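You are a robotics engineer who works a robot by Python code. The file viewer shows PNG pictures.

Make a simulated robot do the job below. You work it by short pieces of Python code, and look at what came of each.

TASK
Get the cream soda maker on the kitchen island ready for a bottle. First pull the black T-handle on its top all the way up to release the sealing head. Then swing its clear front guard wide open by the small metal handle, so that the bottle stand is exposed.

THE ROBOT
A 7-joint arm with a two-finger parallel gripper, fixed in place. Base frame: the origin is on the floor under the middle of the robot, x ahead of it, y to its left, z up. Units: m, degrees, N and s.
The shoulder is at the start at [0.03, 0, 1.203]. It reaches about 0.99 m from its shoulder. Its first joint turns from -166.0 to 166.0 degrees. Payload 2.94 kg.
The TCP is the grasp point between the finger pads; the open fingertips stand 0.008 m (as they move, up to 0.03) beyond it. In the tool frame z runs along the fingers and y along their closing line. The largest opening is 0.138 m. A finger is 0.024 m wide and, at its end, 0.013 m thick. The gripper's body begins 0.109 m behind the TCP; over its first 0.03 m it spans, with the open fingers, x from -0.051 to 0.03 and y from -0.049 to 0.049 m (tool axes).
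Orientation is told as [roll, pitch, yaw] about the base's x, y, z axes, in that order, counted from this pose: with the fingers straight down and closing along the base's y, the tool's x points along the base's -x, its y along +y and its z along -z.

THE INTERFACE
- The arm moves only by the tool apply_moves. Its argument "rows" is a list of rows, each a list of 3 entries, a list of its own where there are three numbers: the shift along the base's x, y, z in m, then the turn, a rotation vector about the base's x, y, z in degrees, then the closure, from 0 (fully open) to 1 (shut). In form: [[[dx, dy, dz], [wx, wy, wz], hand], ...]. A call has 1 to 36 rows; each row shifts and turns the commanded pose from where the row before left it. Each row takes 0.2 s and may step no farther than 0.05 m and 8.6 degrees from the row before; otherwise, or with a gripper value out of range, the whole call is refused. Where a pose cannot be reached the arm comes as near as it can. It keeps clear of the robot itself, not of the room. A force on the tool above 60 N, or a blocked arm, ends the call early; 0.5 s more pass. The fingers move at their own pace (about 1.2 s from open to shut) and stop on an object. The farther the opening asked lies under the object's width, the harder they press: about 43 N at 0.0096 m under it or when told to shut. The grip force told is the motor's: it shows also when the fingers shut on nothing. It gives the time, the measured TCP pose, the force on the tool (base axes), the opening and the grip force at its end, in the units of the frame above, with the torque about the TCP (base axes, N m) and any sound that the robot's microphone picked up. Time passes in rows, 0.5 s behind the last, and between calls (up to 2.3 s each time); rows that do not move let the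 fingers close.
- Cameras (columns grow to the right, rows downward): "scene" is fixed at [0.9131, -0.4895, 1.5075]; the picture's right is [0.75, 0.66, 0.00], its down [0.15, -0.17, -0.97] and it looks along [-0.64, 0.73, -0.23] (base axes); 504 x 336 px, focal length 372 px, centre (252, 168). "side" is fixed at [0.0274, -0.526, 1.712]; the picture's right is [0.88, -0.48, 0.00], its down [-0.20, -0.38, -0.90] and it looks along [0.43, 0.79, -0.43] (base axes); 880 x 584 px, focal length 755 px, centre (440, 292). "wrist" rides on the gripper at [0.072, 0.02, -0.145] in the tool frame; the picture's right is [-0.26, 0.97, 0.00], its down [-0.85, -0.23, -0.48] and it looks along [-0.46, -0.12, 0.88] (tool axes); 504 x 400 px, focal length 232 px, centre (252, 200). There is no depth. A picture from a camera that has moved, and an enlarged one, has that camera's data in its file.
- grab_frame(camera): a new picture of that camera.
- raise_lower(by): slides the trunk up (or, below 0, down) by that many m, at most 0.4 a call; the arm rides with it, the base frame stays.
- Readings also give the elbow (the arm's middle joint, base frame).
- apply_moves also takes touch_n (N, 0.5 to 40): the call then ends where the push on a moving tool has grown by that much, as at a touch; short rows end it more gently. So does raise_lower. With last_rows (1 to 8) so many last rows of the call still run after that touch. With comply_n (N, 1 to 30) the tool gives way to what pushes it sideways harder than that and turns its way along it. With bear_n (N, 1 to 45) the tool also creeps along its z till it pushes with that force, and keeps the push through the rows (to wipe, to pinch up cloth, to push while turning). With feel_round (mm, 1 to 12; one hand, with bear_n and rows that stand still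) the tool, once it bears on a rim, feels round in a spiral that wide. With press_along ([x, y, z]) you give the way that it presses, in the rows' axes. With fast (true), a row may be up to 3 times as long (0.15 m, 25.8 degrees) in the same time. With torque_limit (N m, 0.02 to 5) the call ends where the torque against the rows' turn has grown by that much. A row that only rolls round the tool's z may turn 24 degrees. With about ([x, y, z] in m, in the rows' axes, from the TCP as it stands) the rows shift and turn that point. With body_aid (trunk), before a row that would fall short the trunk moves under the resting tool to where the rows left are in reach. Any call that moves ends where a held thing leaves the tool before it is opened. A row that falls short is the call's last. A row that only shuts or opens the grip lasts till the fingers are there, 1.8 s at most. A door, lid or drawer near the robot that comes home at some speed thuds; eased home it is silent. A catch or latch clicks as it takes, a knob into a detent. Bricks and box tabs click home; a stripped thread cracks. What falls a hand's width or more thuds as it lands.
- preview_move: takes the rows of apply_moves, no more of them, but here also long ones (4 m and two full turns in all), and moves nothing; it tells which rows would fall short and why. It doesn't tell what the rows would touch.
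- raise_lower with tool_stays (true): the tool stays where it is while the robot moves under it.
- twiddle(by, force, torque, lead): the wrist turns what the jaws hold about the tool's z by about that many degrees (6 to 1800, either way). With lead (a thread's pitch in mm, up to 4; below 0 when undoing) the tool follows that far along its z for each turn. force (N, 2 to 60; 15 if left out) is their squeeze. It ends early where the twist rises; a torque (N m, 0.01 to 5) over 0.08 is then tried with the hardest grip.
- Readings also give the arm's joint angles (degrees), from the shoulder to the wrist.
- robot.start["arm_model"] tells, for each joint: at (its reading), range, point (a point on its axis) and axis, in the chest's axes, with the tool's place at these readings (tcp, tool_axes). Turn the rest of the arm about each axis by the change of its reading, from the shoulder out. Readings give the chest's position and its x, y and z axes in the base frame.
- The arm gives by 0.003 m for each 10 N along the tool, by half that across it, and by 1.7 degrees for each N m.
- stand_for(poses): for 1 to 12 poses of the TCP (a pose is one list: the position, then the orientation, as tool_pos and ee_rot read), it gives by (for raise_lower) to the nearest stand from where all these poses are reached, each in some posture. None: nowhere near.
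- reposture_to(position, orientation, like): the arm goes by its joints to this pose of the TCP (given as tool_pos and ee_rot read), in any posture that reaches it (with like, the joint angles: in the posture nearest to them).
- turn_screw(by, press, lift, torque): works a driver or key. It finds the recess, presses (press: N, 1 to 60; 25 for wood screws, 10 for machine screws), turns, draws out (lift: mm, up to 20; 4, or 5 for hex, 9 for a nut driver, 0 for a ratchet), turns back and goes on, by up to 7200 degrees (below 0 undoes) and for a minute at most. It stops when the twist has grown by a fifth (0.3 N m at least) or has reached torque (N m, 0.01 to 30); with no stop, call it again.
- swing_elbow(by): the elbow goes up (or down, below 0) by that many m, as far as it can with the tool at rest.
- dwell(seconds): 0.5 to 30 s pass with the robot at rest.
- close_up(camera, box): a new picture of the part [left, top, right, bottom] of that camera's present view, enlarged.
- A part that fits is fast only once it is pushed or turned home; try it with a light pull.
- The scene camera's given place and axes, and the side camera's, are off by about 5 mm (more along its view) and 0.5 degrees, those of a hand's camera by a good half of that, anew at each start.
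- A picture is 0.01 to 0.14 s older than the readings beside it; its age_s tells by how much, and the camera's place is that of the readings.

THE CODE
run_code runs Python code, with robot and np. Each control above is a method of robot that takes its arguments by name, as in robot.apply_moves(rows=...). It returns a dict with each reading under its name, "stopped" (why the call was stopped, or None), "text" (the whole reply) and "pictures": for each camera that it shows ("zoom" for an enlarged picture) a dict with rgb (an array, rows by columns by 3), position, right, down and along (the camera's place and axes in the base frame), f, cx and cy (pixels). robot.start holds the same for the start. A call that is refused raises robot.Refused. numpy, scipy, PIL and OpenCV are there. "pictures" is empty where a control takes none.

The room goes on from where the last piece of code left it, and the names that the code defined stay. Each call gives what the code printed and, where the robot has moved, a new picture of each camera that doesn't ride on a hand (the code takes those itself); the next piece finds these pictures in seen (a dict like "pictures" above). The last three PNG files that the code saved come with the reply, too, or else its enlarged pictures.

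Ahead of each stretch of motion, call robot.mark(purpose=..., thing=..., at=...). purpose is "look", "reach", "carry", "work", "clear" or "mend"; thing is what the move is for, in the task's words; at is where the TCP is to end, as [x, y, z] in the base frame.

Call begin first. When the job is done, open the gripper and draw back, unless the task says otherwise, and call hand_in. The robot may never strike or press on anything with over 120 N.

Request:
begin()

```text
The code runs in /workdir/runs/start0.
time_s: 0.0
tool_pos: [0.3527, -0.0307, 1.4503]
ee_rot: [0.1, 0.0, 0.0]
contact_force: [0.6, -0.2, -0.4]
wrist_torque: [0.0, -0.02, -0.01]
width: 0.1381
grasp_force: 0.1
joint angles: [1.1, -4.0, -3.7, 73.0, -0.3, 111.0, -4.9]
elbow: [0.0402, -0.002, 1.5654]
trunk travel left (down, up): [-0.423, 0.03]
chest position: [-0.0001, 0.0, 1.2028]
chest axes: [[1.0, 0.0004, 0.0], [-0.0004, 1.0, 0.0], [0.0, 0.0, 1.0]]
at 0 s; pictures: scene, side
```

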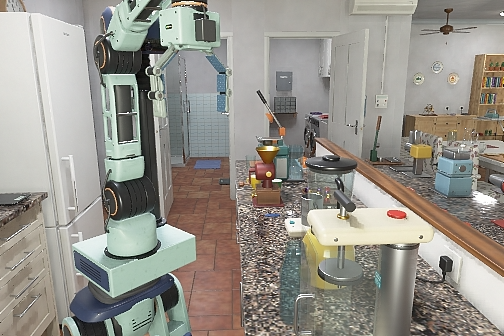

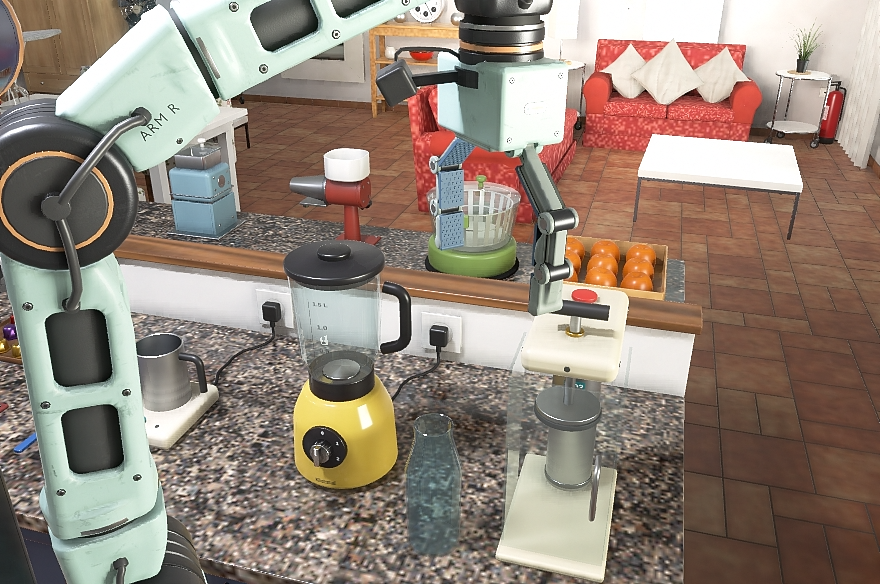

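```python
from PIL import Image
def save(p,name,scale=1):
    im=Image.fromarray(np.asarray(p['rgb']).astype(np.uint8))
    if scale!=1: im=im.resize((int(im.width*scale),int(im.height*scale)),Image.LANCZOS)
    im.save(name)
def info(p): return {k:(np.round(v,4).tolist() if k!='rgb' else v.shape) for k,v in p.items()}
print(robot.start.keys())
for k,p in robot.start['pictures'].items(): print(k,info(p))
print(robot.start['arm_model'])
z1=robot.close_up(camera='scene',box=[280,170,450,336])['pictures']['zoom']; save(z1,'z1.png'); print(info(z1))
z2=robot.close_up(camera='side',box=[440,270,700,584])['pictures']['zoom']; save(z2,'z2.png'); print(info(z2))
w0=robot.grab_frame(camera='wrist')['pictures']['wrist']; save(w0,'w0.png',2); print(info(w0))
```

```text
dict_keys(['stopped', 'text', 'time_s', 'tool_pos', 'ee_rot', 'contact_force', 'wrist_torque', 'width', 'grasp_force', 'joint angles', 'elbow', 'trunk travel left (down, up)', 'chest position', 'chest axes', 'pictures', 'arm_model'])
scene {'position': [0.9131, -0.4895, 1.5075], 'right': [0.7506, 0.6608, 0.0], 'down': [0.1494, -0.1698, -0.9741], 'along': [-0.6437, 0.7311, -0.2262], 'f': 372.3, 'cx': 252.0, 'cy': 168.0, 'age_s': 0.123, 'rgb': (336, 504, 3)}
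wrist {'position': [0.2798, -0.0083, 1.5946], 'right': [0.2619, 0.9651, -0.0006], 'down': [0.8492, -0.2302, 0.4753], 'along': [0.4586, -0.1251, -0.8798], 'f': 232.5, 'cx': 252.0, 'cy': 200.0, 'age_s': 0.043, 'rgb': (400, 504, 3)}
side {'position': [0.0274, -0.526, 1.712], 'right': [0.8793, -0.4762, 0.0], 'down': [-0.2046, -0.3779, -0.9029], 'along': [0.43, 0.794, -0.4297], 'f': 755.0, 'cx': 440.0, 'cy': 292.0, 'age_s': 0.114, 'rgb': (584, 880, 3)}
{'at': [1.11, -3.96, -3.7, 72.97, -0.28, 110.99, -4.93], 'range': [[-164.0, 164.0], [-84.0, 118.0], [-147.0, 147.0], [2.0, 147.0], [-164.0, 164.0], [-115.0, 115.0], [-172.0, 172.0]], 'point': [[0.03, 0.0, -0.14], [0.03, 0.0, 0.0], [0.0225, 0.0001, 0.1077], [0.0391, -0.0024, 0.3615], [0.1311, -0.0104, 0.4335], [0.3525, -0.0294, 0.5188], [0.3525, -0.0294, 0.4488]], 'axis': [[0.0, 0.0, -1.0], [0.0194, 0.9998, 0.0], [-0.0691, 0.0013, 0.9976], [0.0838, 0.9965, 0.0045], [0.9302, -0.0798, 0.3582], [0.0855, 0.9963, -0.0002], [0.0, -0.0002, -1.0]], 'slides': [False, False, False, False, False, False, False], 'tcp': [0.3525, -0.0295, 0.2468], 'tool_axes': [[-1.0, -0.0004, 0.0], [-0.0004, 1.0, -0.0002], [0.0, -0.0002, -1.0]]}
{'position': [0.9131, -0.4895, 1.5075], 'right': [0.7506, 0.6608, 0.0], 'down': [0.1494, -0.1698, -0.9741], 'along': [-0.6437, 0.7311, -0.2262], 'f': 753.7, 'cx': 23.3, 'cy': -4.0, 'age_s': 0.123, 'rgb': (336, 504, 3)}
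{'position': [0.0274, -0.526, 1.712], 'right': [0.8793, -0.4762, 0.0], 'down': [-0.2046, -0.3779, -0.9029], 'along': [0.43, 0.794, -0.4297], 'f': 1404.2, 'cx': 198.2, 'cy': 40.9, 'age_s': 0.114, 'rgb': (584, 880, 3)}
{'position': [0.2798, -0.0083, 1.5946], 'right': [0.2619, 0.9651, -0.0006], 'down': [0.8492, -0.2302, 0.4753], 'along': [0.4586, -0.1251, -0.8798], 'f': 232.5, 'cx': 252.0, 'cy': 200.0, 'age_s': 0.043, 'rgb': (400, 504, 3)}
at 0 s; pictures: z1.png, z2.png, w0.png
```

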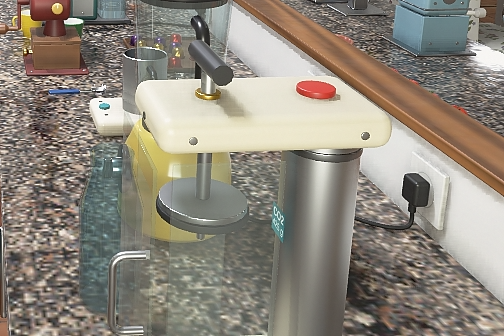

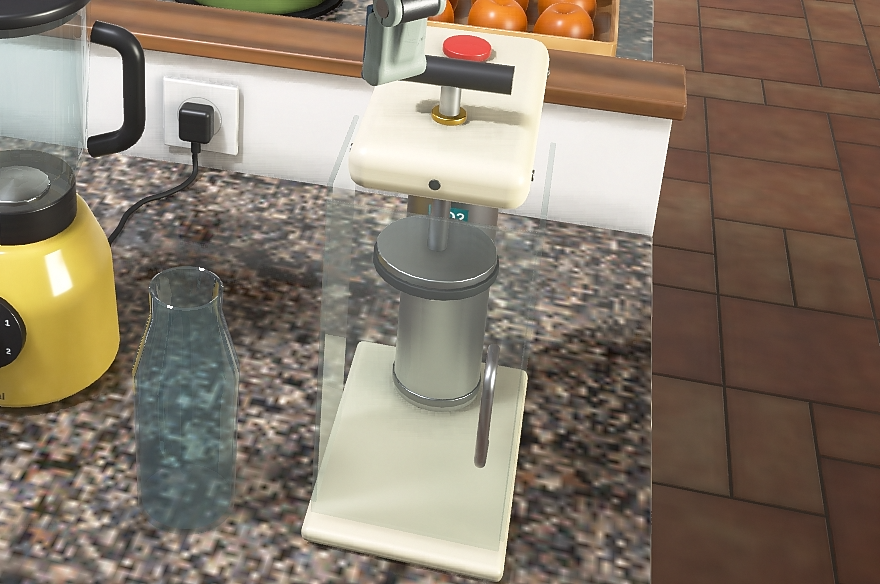

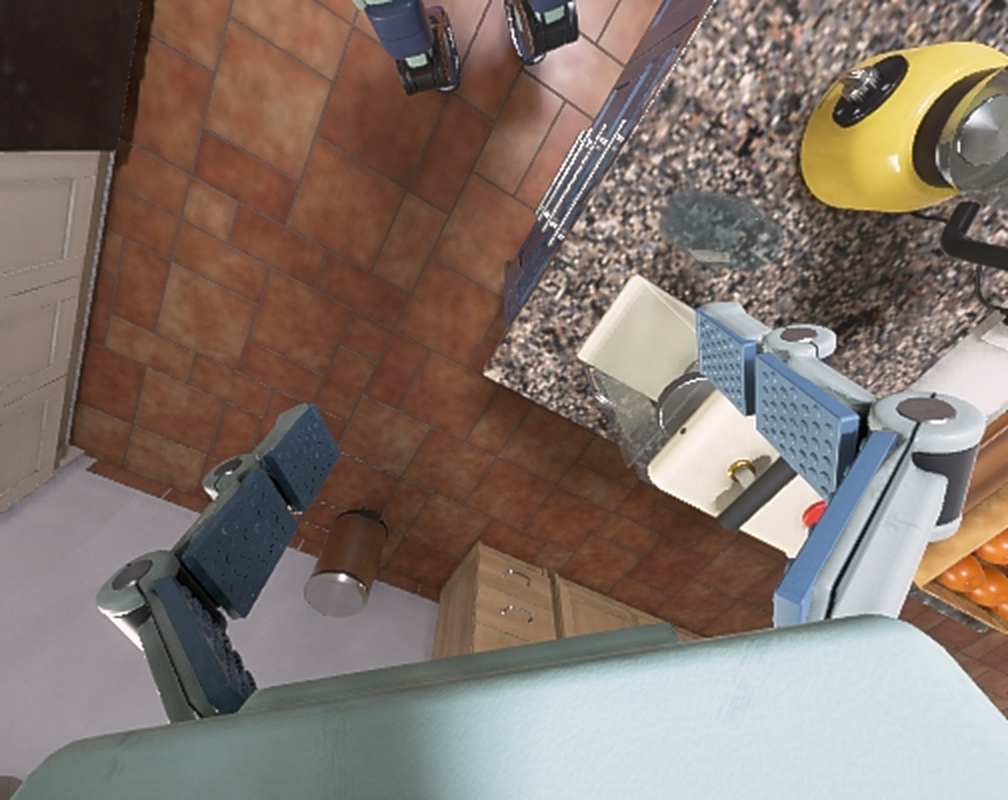

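```python
za=robot.close_up(camera='scene',box=[300,180,390,240])['pictures']['zoom']; save(za,'za.png',2); print(info(za))
zb=robot.close_up(camera='side',box=[500,280,650,380])['pictures']['zoom']; save(zb,'zb.png'); print(info(zb))
zc=robot.close_up(camera='wrist',box=[275,130,435,290])['pictures']['zoom']; save(zc,'zc.png',2); print(info(zc))
```

```text
{'position': [0.9131, -0.4895, 1.5075], 'right': [0.7506, 0.6608, 0.0], 'down': [0.1494, -0.1698, -0.9741], 'along': [-0.6437, 0.7311, -0.2262], 'f': 2085.1, 'cx': -268.8, 'cy': -67.2, 'age_s': 0.123, 'rgb': (336, 504, 3)}
{'position': [0.0274, -0.526, 1.712], 'right': [0.8793, -0.4762, 0.0], 'down': [-0.2046, -0.3779, -0.9029], 'along': [0.43, 0.794, -0.4297], 'f': 4409.2, 'cx': -348.4, 'cy': 70.1, 'age_s': 0.114, 'rgb': (584, 880, 3)}
{'position': [0.2798, -0.0083, 1.5946], 'right': [0.2619, 0.9651, -0.0006], 'down': [0.8492, -0.2302, 0.4753], 'along': [0.4586, -0.1251, -0.8798], 'f': 581.3, 'cx': -5.5, 'cy': 175.0, 'age_s': 0.043, 'rgb': (400, 504, 3)}
at 0 s; pictures: za.png, zb.png, zc.png
```

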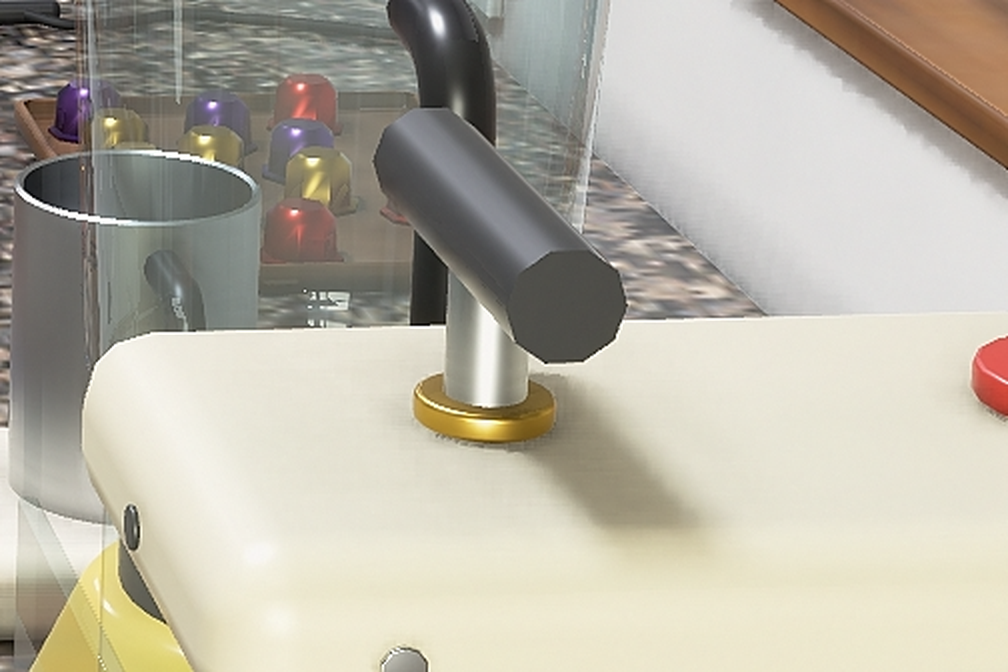

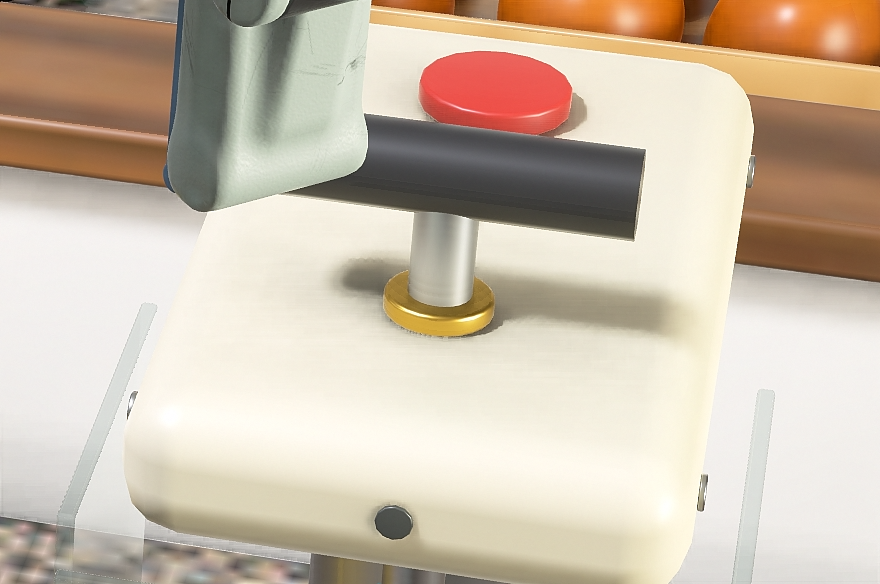

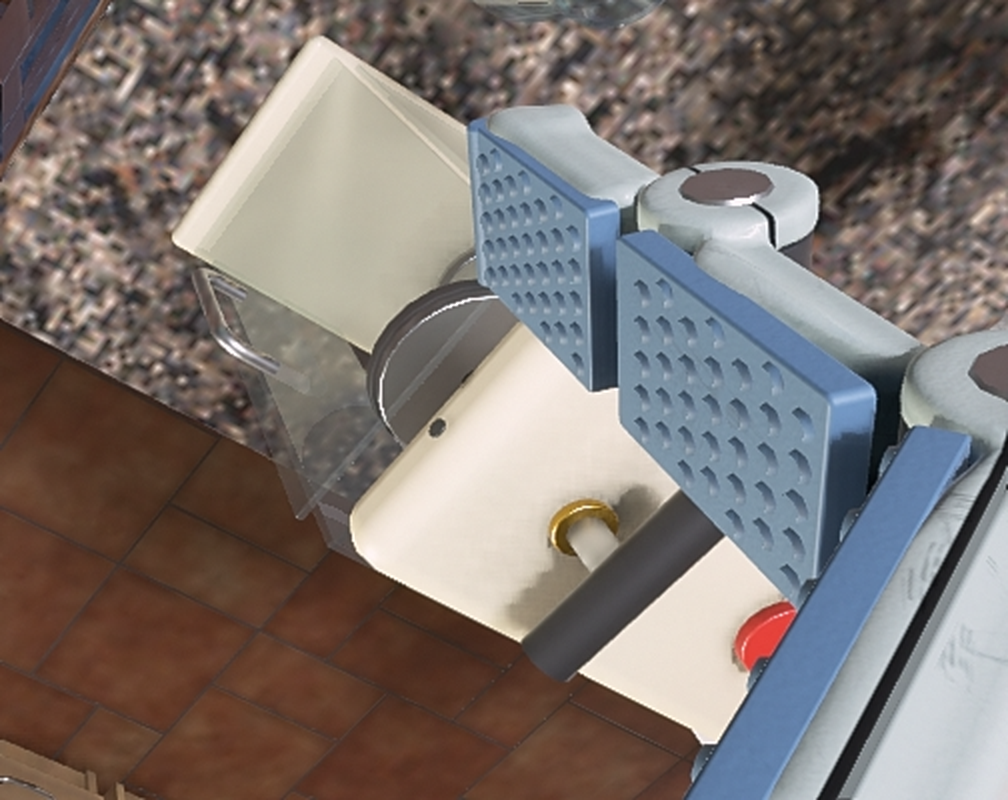

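```python
zd=robot.close_up(camera='scene',box=[270,236,420,336])['pictures']['zoom']; save(zd,'zd.png',2); print(info(zd))
ze=robot.close_up(camera='side',box=[470,440,680,580])['pictures']['zoom']; save(ze,'ze.png',1.5); print(info(ze))
zf=robot.close_up(camera='side',box=[470,315,680,455])['pictures']['zoom']; save(zf,'zf.png',1.5); print(info(zf))
```

```text
{'position': [0.9131, -0.4895, 1.5075], 'right': [0.7506, 0.6608, 0.0], 'down': [0.1494, -0.1698, -0.9741], 'along': [-0.6437, 0.7311, -0.2262], 'f': 1251.1, 'cx': -60.5, 'cy': -228.5, 'age_s': 0.123, 'rgb': (336, 504, 3)}
{'position': [0.0274, -0.526, 1.712], 'right': [0.8793, -0.4762, 0.0], 'down': [-0.2046, -0.3779, -0.9029], 'along': [0.43, 0.794, -0.4297], 'f': 3149.4, 'cx': -123.1, 'cy': -617.4, 'age_s': 0.114, 'rgb': (584, 880, 3)}
{'position': [0.0274, -0.526, 1.712], 'right': [0.8793, -0.4762, 0.0], 'down': [-0.2046, -0.3779, -0.9029], 'along': [0.43, 0.794, -0.4297], 'f': 3149.4, 'cx': -123.1, 'cy': -95.9, 'age_s': 0.114, 'rgb': (584, 880, 3)}
at 0 s; pictures: zd.png, ze.png, zf.png
```

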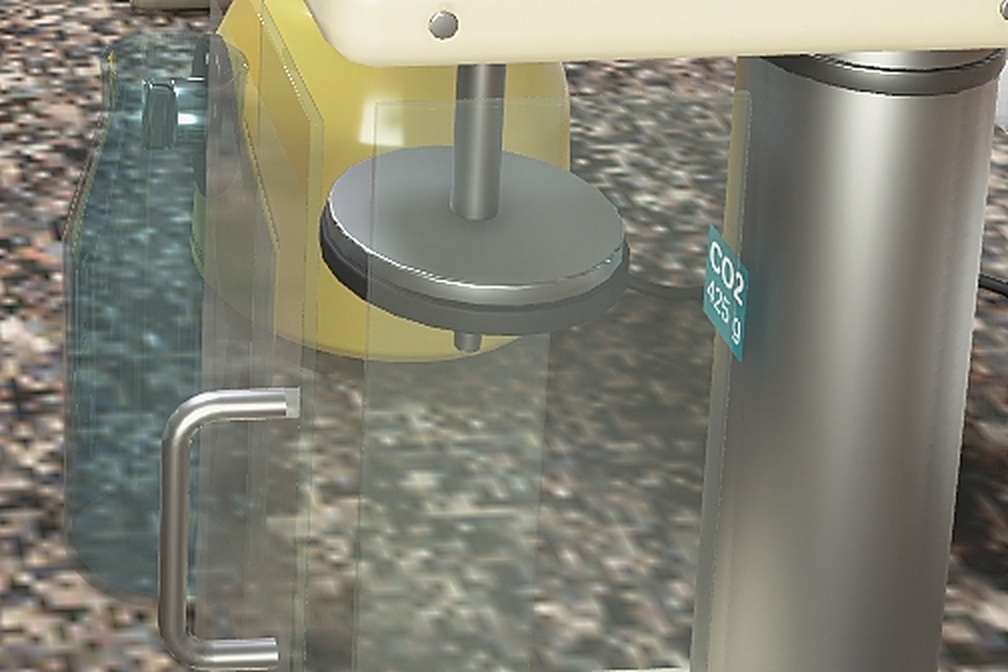

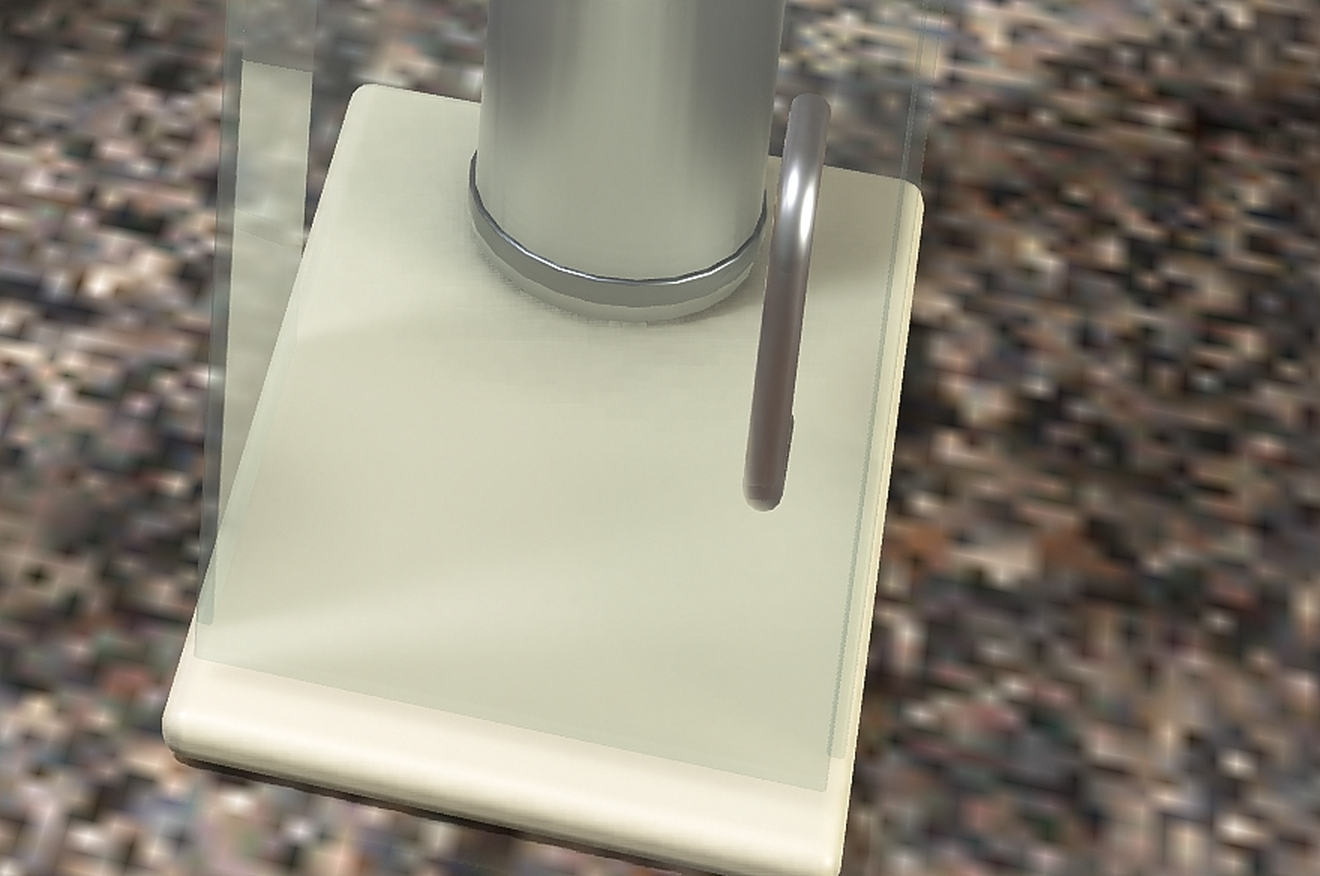

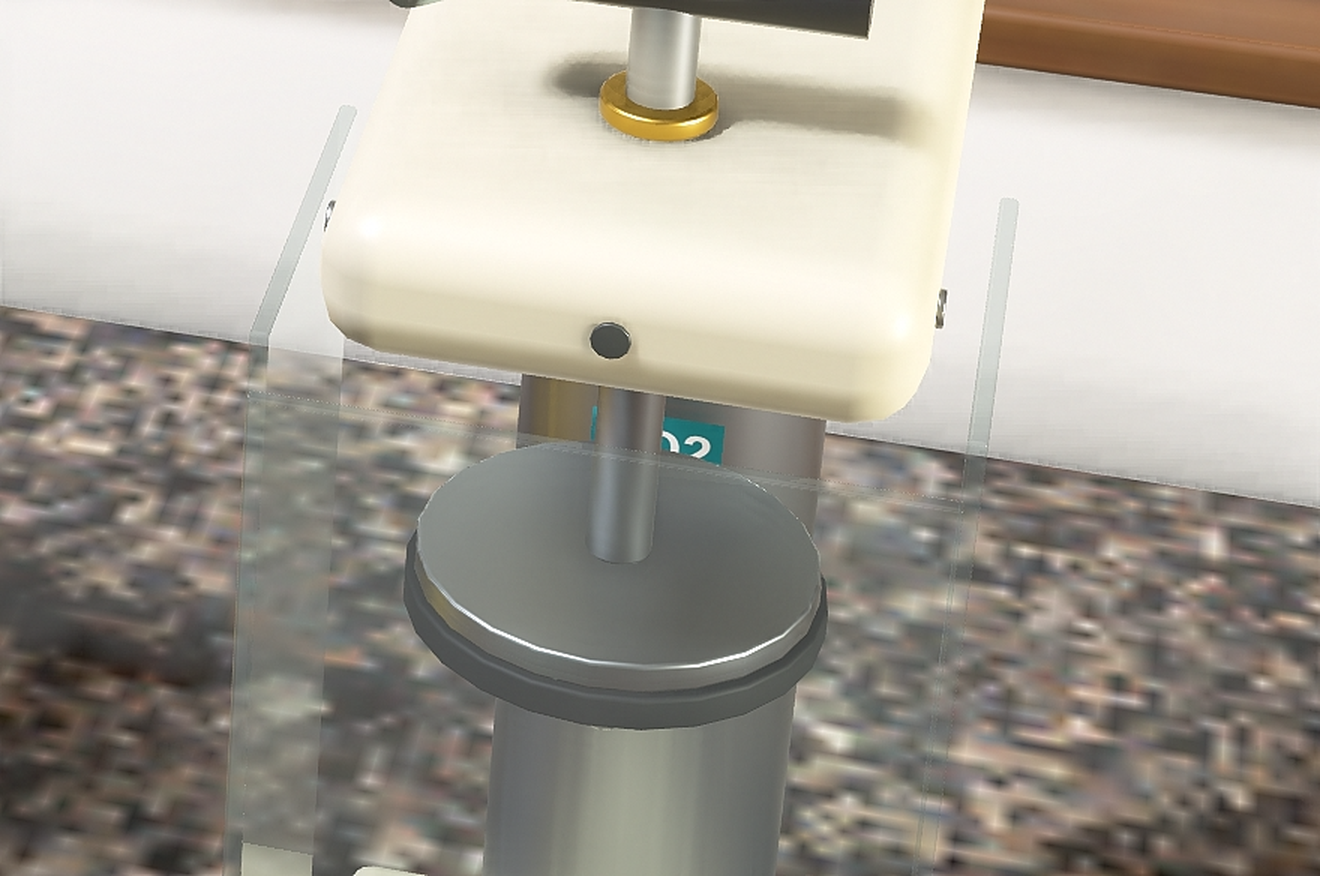

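```python
def ray(p,u,v,s=1):
    u=u/s;v=v/s
    d=np.array(p['along'])+np.array(p['right'])*(u-p['cx'])/p['f']+np.array(p['down'])*(v-p['cy'])/p['f']
    return np.array(p['position']),d/np.linalg.norm(d)
def tri(*rs):
    A=np.zeros((3,3));b=np.zeros(3)
    for o,d in rs:
        M=np.eye(3)-np.outer(d,d);A+=M;b+=M@o
    x=np.linalg.solve(A,b)
    return x,[round(float(np.linalg.norm(np.cross(x-o,d))),4) for o,d in rs]
def proj(p,x,s=1):
    r=np.array(x)-np.array(p['position']);z=r@np.array(p['along'])
    return np.array([p['cx']+p['f']*(r@np.array(p['right']))/z,p['cy']+p['f']*(r@np.array(p['down']))/z])*s
def onz(r,z):
    o,d=r;return o+d*(z-o[2])/d[2]
np.set_printoptions(precision=4,suppress=True)
P={}
def T(n,*rs):
    x,e=tri(*rs);P[n]=x;print(n,x,e)
T('collar',ray(za,484,402,2),ray(zb,439,297),ray(zc,585,528,2))
T('fscrew',ray(za,132,527,2),ray(zb,393,522),ray(zc,437,428,2))
T('barR',ray(za,568,306,2),ray(zb,640,195),ray(zc,545,665,2))
T('sscrew',ray(zd,443,24,2),ray(zb,704,492))
T('sscrew2',ray(z1,365,136),ray(zb,752,171))
T('red',ray(z1,316,87),ray(zb,495,85))
T('htop',ray(zd,292,402,2),ray(ze,810,110,1.5),ray(zc,300,382,2))
T('htopbend',ray(zd,187,415,2),ray(ze,797,205,1.5),ray(zc,226,340,2))
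T('hbotbend',ray(zd,182,645,2),ray(ze,764,492,1.5),ray(zc,203,272,2))
T('sideRtopback',ray(zd,750,93,2),ray(zf,1009,200,1.5))
T('sideRtopfront',ray(zd,377,103,2),ray(zf,975,460,1.5))
T('doorRtop',ray(zd,316,122,2),ray(zf,963,508,1.5),ray(zc,300,517,2))
T('disc',ray(zd,474,212,2),ray(zf,620,548,1.5))
print('barL',onz(ray(za,425,158,2),P['barR'][2]))
zt=P['doorRtop'][2]
print('doorLtop',onz(ray(zf,247,394,1.5),zt))
print('sideLfront',onz(ray(zf,258,338,1.5),zt))
print('sideLback',onz(ray(zf,348,107,1.5),zt))
T('baseFL',ray(ze,170,722,1.5),ray(zc,322,38,2))
T('baseFR',ray(ze,832,868,1.5),ray(zc,176,238,2))
T('doorLbot',ray(ze,196,657,1.5),ray(zc,335,55,2))
T('doorRbot',ray(ze,826,790,1.5),ray(zc,198,250,2))
T('bottletop',ray(z2,186,287),ray(zd,175,55,2))
```

```text
collar [0.59   0.1404 1.2501] [0.0046, 0.0042, 0.0056]
fscrew [0.5466 0.0971 1.2288] [0.0047, 0.0041, 0.0054]
barR [0.6189 0.1112 1.2821] [0.0043, 0.0048, 0.0053]
sscrew [0.612  0.0816 1.2272] [0.0016, 0.0016]
sscrew2 [0.7239 0.1944 1.2271] [0.0016, 0.0016]
red [0.6659 0.2241 1.2517] [0.0021, 0.0021]
htop [0.5819 0.063  1.1101] [0.001, 0.0058, 0.0055]
htopbend [0.5582 0.0377 1.108 ] [0.0048, 0.0039, 0.0055]
hbotbend [0.5581 0.0388 1.0333] [0.0049, 0.0031, 0.0054]
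sideRtopback [0.6769 0.1331 1.2089] [0.0018, 0.0018]
sideRtopfront [0.6042 0.0604 1.2077] [0.0032, 0.0032]
doorRtop [0.5925 0.0443 1.2059] [0.0042, 0.0033, 0.0047]
disc [0.5907 0.1482 1.1377] [0.0014, 0.0014]
barL [0.5611 0.1775 1.2821]
doorLtop [0.4903 0.1463 1.2059]
sideLfront [0.5041 0.1634 1.2059]
sideLback [0.5765 0.2371 1.2059]
baseFL [0.4792 0.1343 0.926 ] [0.0036, 0.0036]
baseFR [0.5793 0.03   0.9279] [0.0021, 0.0021]
doorLbot [0.487  0.1373 0.939 ] [0.0032, 0.0032]
doorRbot [0.586  0.0411 0.9374] [0.0024, 0.0024]
bottletop [0.4254 0.2284 1.1097] [0.003, 0.003]
at 0 s; pictures: none, as the robot has not moved
```

```python
from scipy.spatial.transform import Rotation as Ro, Slerp
R0=np.diag([-1.,1,-1])
Z=np.array([0,0,1.]);B=np.array([1,1,0])/2**.5;Rr=np.array([1,-1,0])/2**.5
def rot(e): return Ro.from_euler('xyz',e,degrees=True)
def rz(a): return Ro.from_rotvec(Z*np.radians(a))
def rows_from(poses):
    rows=[]
    for (p0,r0,_),(p1,r1,g) in zip(poses[:-1],poses[1:]):
        rows.append([(np.array(p1)-np.array(p0)).tolist(),np.degrees((r1*r0.inv()).as_rotvec()).tolist(),float(g)])
    return rows
last=robot.start
def cur(): return np.array(last['tool_pos']),rot(last['ee_rot'])
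def show(r):
    global last
    last=r; print(r['text'])
p0,r0=cur()
O=np.array([0.59,0.144,0]);H=np.array([0.49,0.147,0])
for tilt in (30,45):
    Rd=rz(45)*rot([0,-tilt,0])
    print('tool z',Rd.as_matrix()@R0[:,2])
    g=O+0.052*Rr-0.11*B+Z*1.09
    ps=[(p0,r0,0),(O+Z*1.36,rz(-45),.55),(O+Z*1.293,rz(-45),.55),(O+Z*1.37,rz(-45),.55),(O+Z*1.42,rz(-45),.55),(g-0.08*B+Z*.2,Rd,.6),(g,Rd,.6)]
    for th in range(10,131,10):
        ps.append((H+rz(-th).apply(g-H),rz(-th)*Rd,.6))
    print(robot.preview_move(rows=rows_from(ps))['text'])
f1=robot.close_up(camera='scene',box=[135,40,255,120])['pictures']['zoom']; save(f1,'f1.png',2)
f2=robot.close_up(camera='side',box=[370,130,670,330])['pictures']['zoom']; save(f2,'f2.png',1.5)
for s in (1,-1):
    for sx in (1,-1):
        x=p0+r0.as_matrix()@R0@np.array([sx*0.012,s*0.069,0.008])
        print(s,sx,x,proj(f1,x,2),proj(f2,x,1.5),proj(w0,x,2),proj(zc,x,2))
```

```text
tool z [ 0.3536  0.3536 -0.866 ]
would fall short: row 1, 3, 4, 5 (row 1: joint 6 at its end (1 is at the shoulder); short by 0.017 m and 2.0 degrees; another posture of the arm reaches the last pose; with body_aid the robot looks for a place from which the rows are in reach)
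tool z [ 0.5     0.5    -0.7071]
would fall short: row 1, 3, 4, 5, 10, 11, 12, 13, 14, 15, 16, 17, 18, 19 (row 1: joint 6 at its end (1 is at the shoulder); short by 0.017 m and 2.0 degrees; another posture of the arm reaches the last pose; with body_aid the robot looks for a place from which the rows are in reach)
1 1 [0.3407 0.0383 1.4424] [653.9433 620.7557] [341.5907 548.7896] [685.9281 306.5582] [443.8594 116.3755]
1 -1 [0.3647 0.0383 1.4424] [721.9644 626.3205] [439.5621 528.2243] [691.44   369.4689] [457.6402 273.6656]
-1 1 [ 0.3407 -0.0997  1.4422] [177.5037 662.9512] [716.3934 812.866 ] [310.5713 400.8254] [-494.6134  352.0637]
-1 -1 [ 0.3647 -0.0997  1.4422] [244.7567 670.3742] [825.8027 783.9991] [337.957  452.1516] [-426.1433  480.3902]
at 0 s; pictures: scene, side, f1.png, f2.png
```

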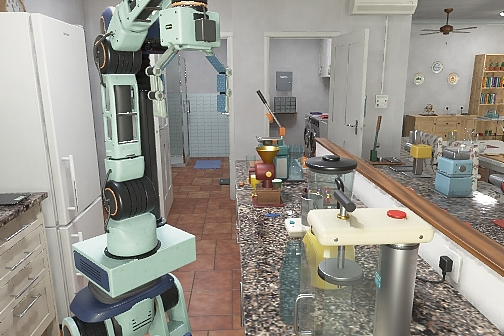

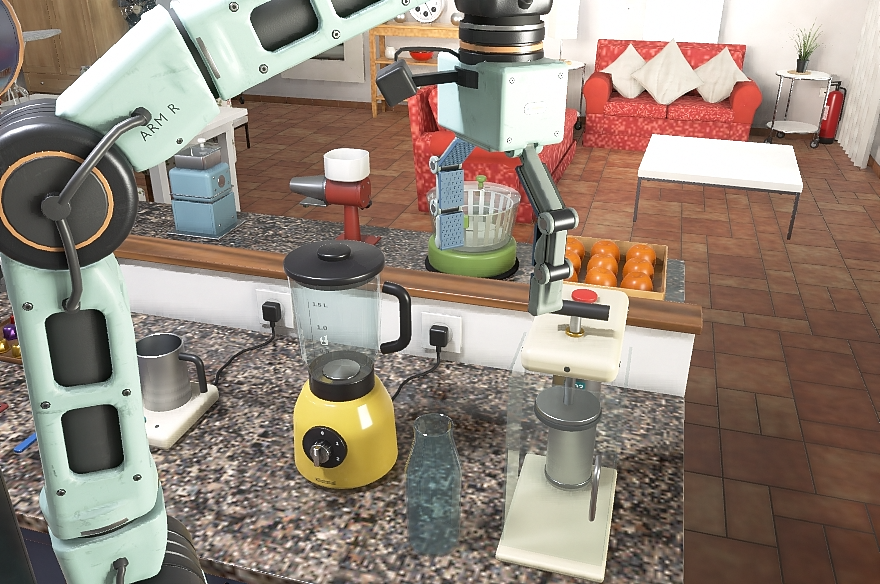

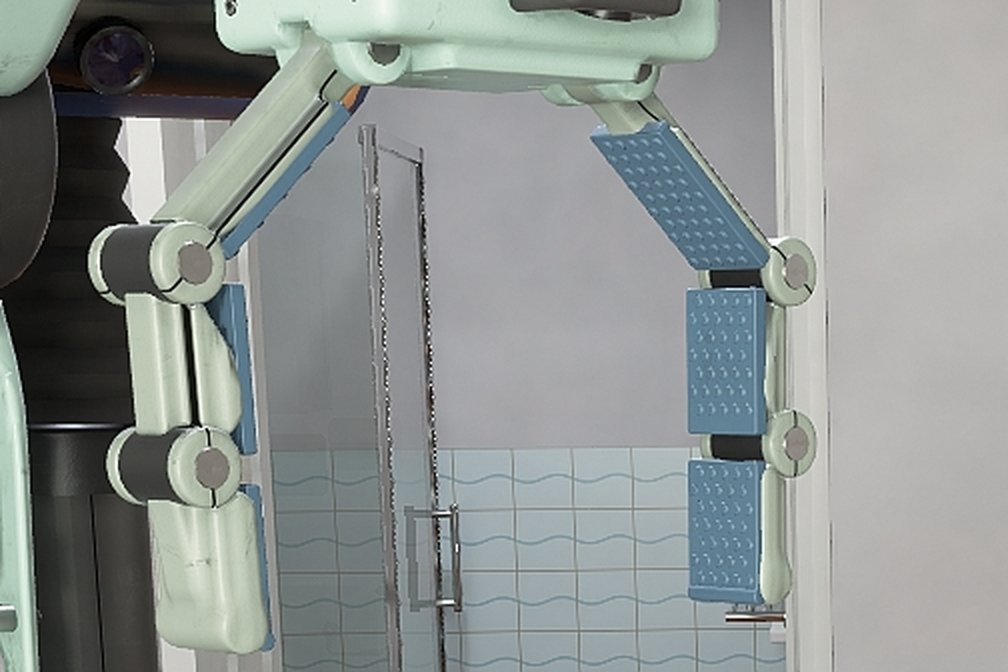

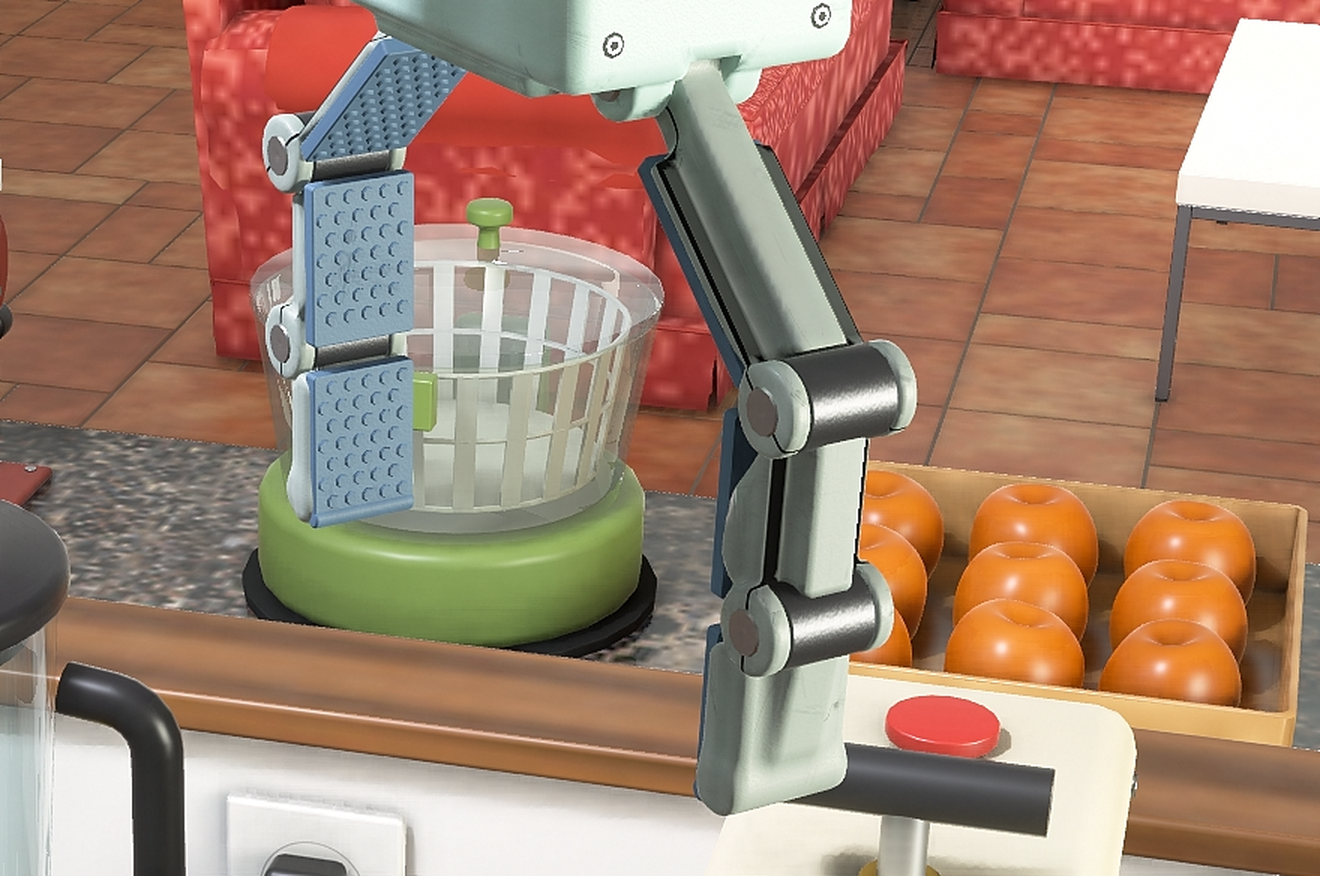

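```python
from scipy.optimize import least_squares
def tag(p,cam,pose=None):
    p['cam']=cam; p['pose']=pose; return p
for p in (za,zd,z1,f1): tag(p,'scene')
for p in (zb,ze,zf,z2,f2): tag(p,'side')
for p in (w0,zc): tag(p,'wrist')
CI={'scene':0,'side':1,'wrist':2}
def corr(p,c):
    k=c[CI[p['cam']]*6:CI[p['cam']]*6+6]
    A=np.array([p['right'],p['down'],p['along']]).T
    A2=A@Ro.from_rotvec(k[3:]).as_matrix()
    q=dict(p);q['position']=np.array(p['position'])+A@k[:3];q['right'],q['down'],q['along']=A2.T
    return q
def tp(pose,v): return pose[0]+pose[1].as_matrix()@R0@np.array(v)
ps0=(p0,r0)
known=[(tp(ps0,[.012,.069,.008]),[(f1,689,598,2),(f2,314,527,1.5),(zc,470,122,2)]),
(tp(ps0,[-.012,.069,.008]),[(f1,756,603,2),(f2,412,507,1.5),(zc,480,282,2)]),
(tp(ps0,[-.012,-.069,.008]),[(f1,274,650,2),(w0,342,455,2)]),
(tp(ps0,[.012,-.069,.008]),[(f2,695,795,1.5),(w0,315,404,2)])]
obs={'collar':[(za,484,402,2),(zb,439,297,1),(zc,585,528,2)],
'fscrew':[(za,132,527,2),(zb,393,522,1),(zc,437,428,2)],
'barR':[(za,568,306,2),(zb,640,195,1),(zc,545,665,2)],
'sscrew':[(zd,443,24,2),(zb,704,492,1)],
'sscrew2':[(z1,365,136,1),(zb,752,171,1)],
'red':[(z1,316,87,1),(zb,495,85,1)],
'htopbend':[(zd,187,415,2),(ze,797,205,1.5),(zc,226,340,2)],
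'hbotbend':[(zd,182,645,2),(ze,764,492,1.5),(zc,203,272,2)],
'sideRtopback':[(zd,750,93,2),(zf,1009,200,1.5)],
'doorRtop':[(zd,316,122,2),(zf,963,508,1.5),(zc,300,517,2)],
'disc':[(zd,474,212,2),(zf,620,548,1.5)]}
def BA():
    global C
    names=list(obs)
    x0=np.concatenate([np.zeros(18)]+[tri(*[ray(*o) for o in obs[n]])[0] for n in names])
    sig=np.array(([.004,.004,.007]+[np.radians(.4)]*3)*2+[.0025,.0025,.004]+[np.radians(.25)]*3)
    def e(p,u,v,s,x,c):
        q=corr(p,c);d=np.linalg.norm(x-q['position'])
        return (proj(q,x,1)-np.array([u,v])/s)/p['f']*d
    def res(x):
        c=x[:18];r=[c/sig]
        for X,os in known:
            for o in os: r.append(e(*o,X,c)/.001)
        for i,n in enumerate(names):
            for o in obs[n]: r.append(e(*o,x[18+3*i:21+3*i],c)/.0007)
        return np.concatenate(r)
    s=least_squares(res,x0,x_scale=.001,loss='soft_l1');C=s.x[:18]
    print('cost',s.cost,'max',np.abs(s.fun).max());print((C/sig).reshape(3,6))
    for i,n in enumerate(names):
        P[n]=s.x[18+3*i:21+3*i];print(n,P[n],'r,b',round((P[n]-O)@Rr,4),round((P[n]-O)@B,4))
BA()
def cray(p,u,v,s=1): return ray(corr(p,C),u,v,s)
def rb(x): return np.array([(x-O)@Rr,(x-O)@B,x[2]])
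print('barL',rb(onz(cray(za,425,158,2),P['barR'][2])))
zt=P['doorRtop'][2]
print('doorLtop',rb(onz(cray(zf,247,394,1.5),zt)))
print('sideLfront',rb(onz(cray(zf,258,338,1.5),zt)))
print('sideLback',rb(onz(cray(zf,348,107,1.5),zt)))
for t in (8,12,16,20):
    Rt=Ro.from_rotvec(Rr*np.radians(t))*rz(-45)
    ps=[(p0,r0,0),(O+Z*1.36-.02*B,Rt,.55),(O+Z*1.293,Rt,.55),(O+Z*1.37,Rt,.55),(O+Z*1.41-.01*B,Rt,.55)]
    print(t,Rt.as_matrix()@R0[:,2],robot.preview_move(rows=rows_from(ps))['text'])
```

```text
cost 7.127918013662972 max 1.4470453116561584
[[-0.494   0.468   0.5621 -0.6439 -1.3518  0.7743]
 [ 0.1004  0.2489  0.4129 -0.6183  1.0719  0.2507]
 [-0.9531 -0.5373  0.5472 -0.2895  0.0995 -0.2851]]
collar [0.5876 0.1323 1.2483] r,b 0.0066 -0.01
fscrew [0.5447 0.0894 1.2271] r,b 0.0065 -0.0706
barR [0.6164 0.1037 1.28  ] r,b 0.0472 -0.0098
sscrew [0.6093 0.0677 1.2273] r,b 0.0676 -0.0403
sscrew2 [0.7189 0.1766 1.2275] r,b 0.0681 0.1142
red [0.6619 0.2062 1.2514] r,b 0.0069 0.0948
htopbend [0.5563 0.0303 1.1073] r,b 0.0566 -0.1042
hbotbend [0.5561 0.0311 1.0333] r,b 0.0559 -0.1038
sideRtopback [0.673  0.1172 1.2095] r,b 0.0776 0.0397
doorRtop [0.5904 0.0372 1.2044] r,b 0.0758 -0.0752
disc [0.5879 0.132  1.1395] r,b 0.007 -0.01
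barL [-0.0323 -0.0108  1.28  ]
doorLtop [-0.0639 -0.0737  1.2044]
sideLfront [-0.0659 -0.0522  1.2044]
sideLback [-0.066   0.0496  1.2044]
8 [ 0.0984  0.0984 -0.9903] would fall short: row 4 (row 4: joint 6 at its end (1 is at the shoulder); short by 0.008 m and 0.0 degrees; no clear posture reaches the last pose from here; it does with the tool turned by [0.0, -15.0, -1.0] degrees about the base axes; with body_aid the robot looks for a place from which the rows are in reach)
12 [ 0.147   0.147  -0.9781] every row is in reach
16 [ 0.1949  0.1949 -0.9613] every row is in reach
20 [ 0.2418  0.2418 -0.9397] every row is in reach
at 0 s; pictures: scene, side
```

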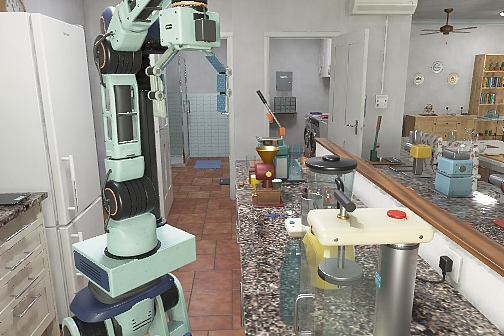

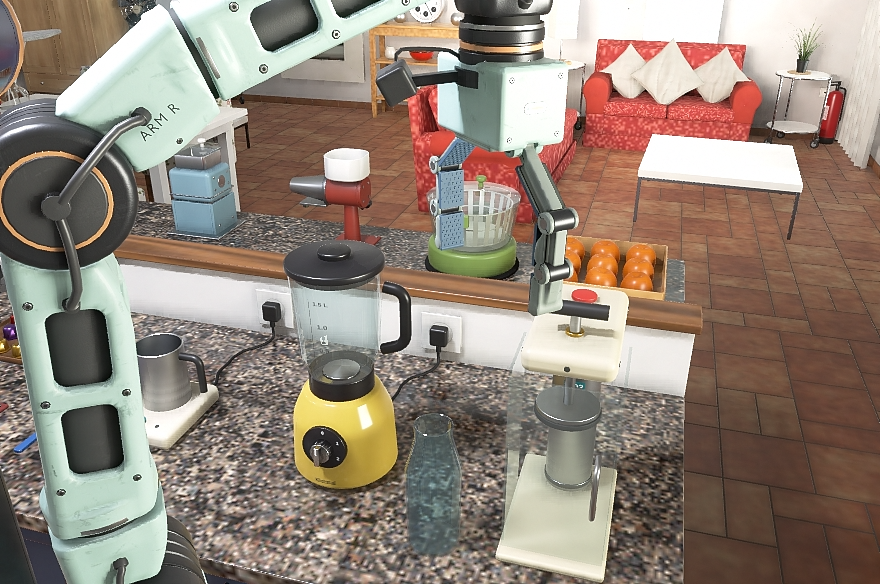

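```python
O=np.array([0.5877,0.1322,0]);bar=O+Z*1.280
def ease(n):
    t=np.linspace(0,1,n+1);return t*t*(3-2*t)
def bez(pts,s):
    pts=[np.array(p,float) for p in pts]
    while len(pts)>1: pts=[a+(b-a)*s for a,b in zip(pts[:-1],pts[1:])]
    return pts[0]
def path(pts,ra,rb_,ga,gb,n):
    d=(rb_*ra.inv()).as_rotvec()
    return [(bez(pts,s),Ro.from_rotvec(d*s)*ra,ga+(gb-ga)*s) for s in ease(n)]
def chk(rows): print(len(rows),'rows; max step',max(np.linalg.norm(r[0]) for r in rows),max(np.linalg.norm(r[1]) for r in rows))
Rt=Ro.from_rotvec(Rr*np.radians(13))*rz(-45);tz=Rt.as_matrix()@R0[:,2]
grasp=bar-0.012*tz;pre=bar-0.065*tz
p,r=cur()
rows=rows_from(path([p,pre-0.09*tz,pre],r,Rt,0,0.62,13));chk(rows)
pv=robot.preview_move(rows=rows)['text'];print(pv)
if pv.startswith('every'):
    robot.mark(purpose='reach',thing='black T-handle',at=grasp.tolist())
    show(robot.apply_moves(rows=rows))
    w1=tag(robot.grab_frame(camera='wrist')['pictures']['wrist'],'wrist');save(w1,'w1.png',2)
    s1=tag(robot.close_up(camera='scene',box=[270,130,420,230])['pictures']['zoom'],'scene');save(s1,'s1.png',2)
    d1=tag(robot.close_up(camera='side',box=[480,220,690,360])['pictures']['zoom'],'side');save(d1,'d1.png')
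    ps1=cur();print(pre)
    for n,x in (('bar',bar),('tcp',ps1[0]),('tip',tp(ps1,[0,0,.03]))): print(n,proj(corr(w1,C),x,2),proj(corr(s1,C),x,2),proj(corr(d1,C),x,1))
```

```text
13 rows; max step 0.03984815990380431 5.380137978355294
every row is in reach
time_s: 3.0
tool_pos: [0.5769, 0.124, 1.3423]
ee_rot: [12.8, -0.3, -44.7]
contact_force: [0.0, -0.7, -0.6]
wrist_torque: [-0.02, 0.03, 0.0]
width: 0.0541
grasp_force: 0.1
joint angles: [-10.4, 22.4, -2.1, 59.1, 8.3, 88.0, 53.8]
elbow: [0.1964, 0.0289, 1.5247]
joints allow a turn about the tool's z of: [120.0, -240.0]
trunk travel left (down, up): [-0.423, 0.03]
chest position: [0.0001, 0.0001, 1.2028]
chest axes: [[1.0, 0.0, -0.0002], [0.0, 1.0, -0.0001], [0.0002, 0.0001, 1.0]]
[0.5774 0.1219 1.3433]
bar [507.4417 337.2518] [497.713  471.8435] [405.9958 371.057 ]
tcp [509.2052 398.5228] [459.3122 257.7585] [411.2804 198.2296]
tip [508.572  363.2007] [477.9485 358.5509] [406.3391 280.3796]
at 3 s; pictures: scene, side, w1.png, s1.png, d1.png
```

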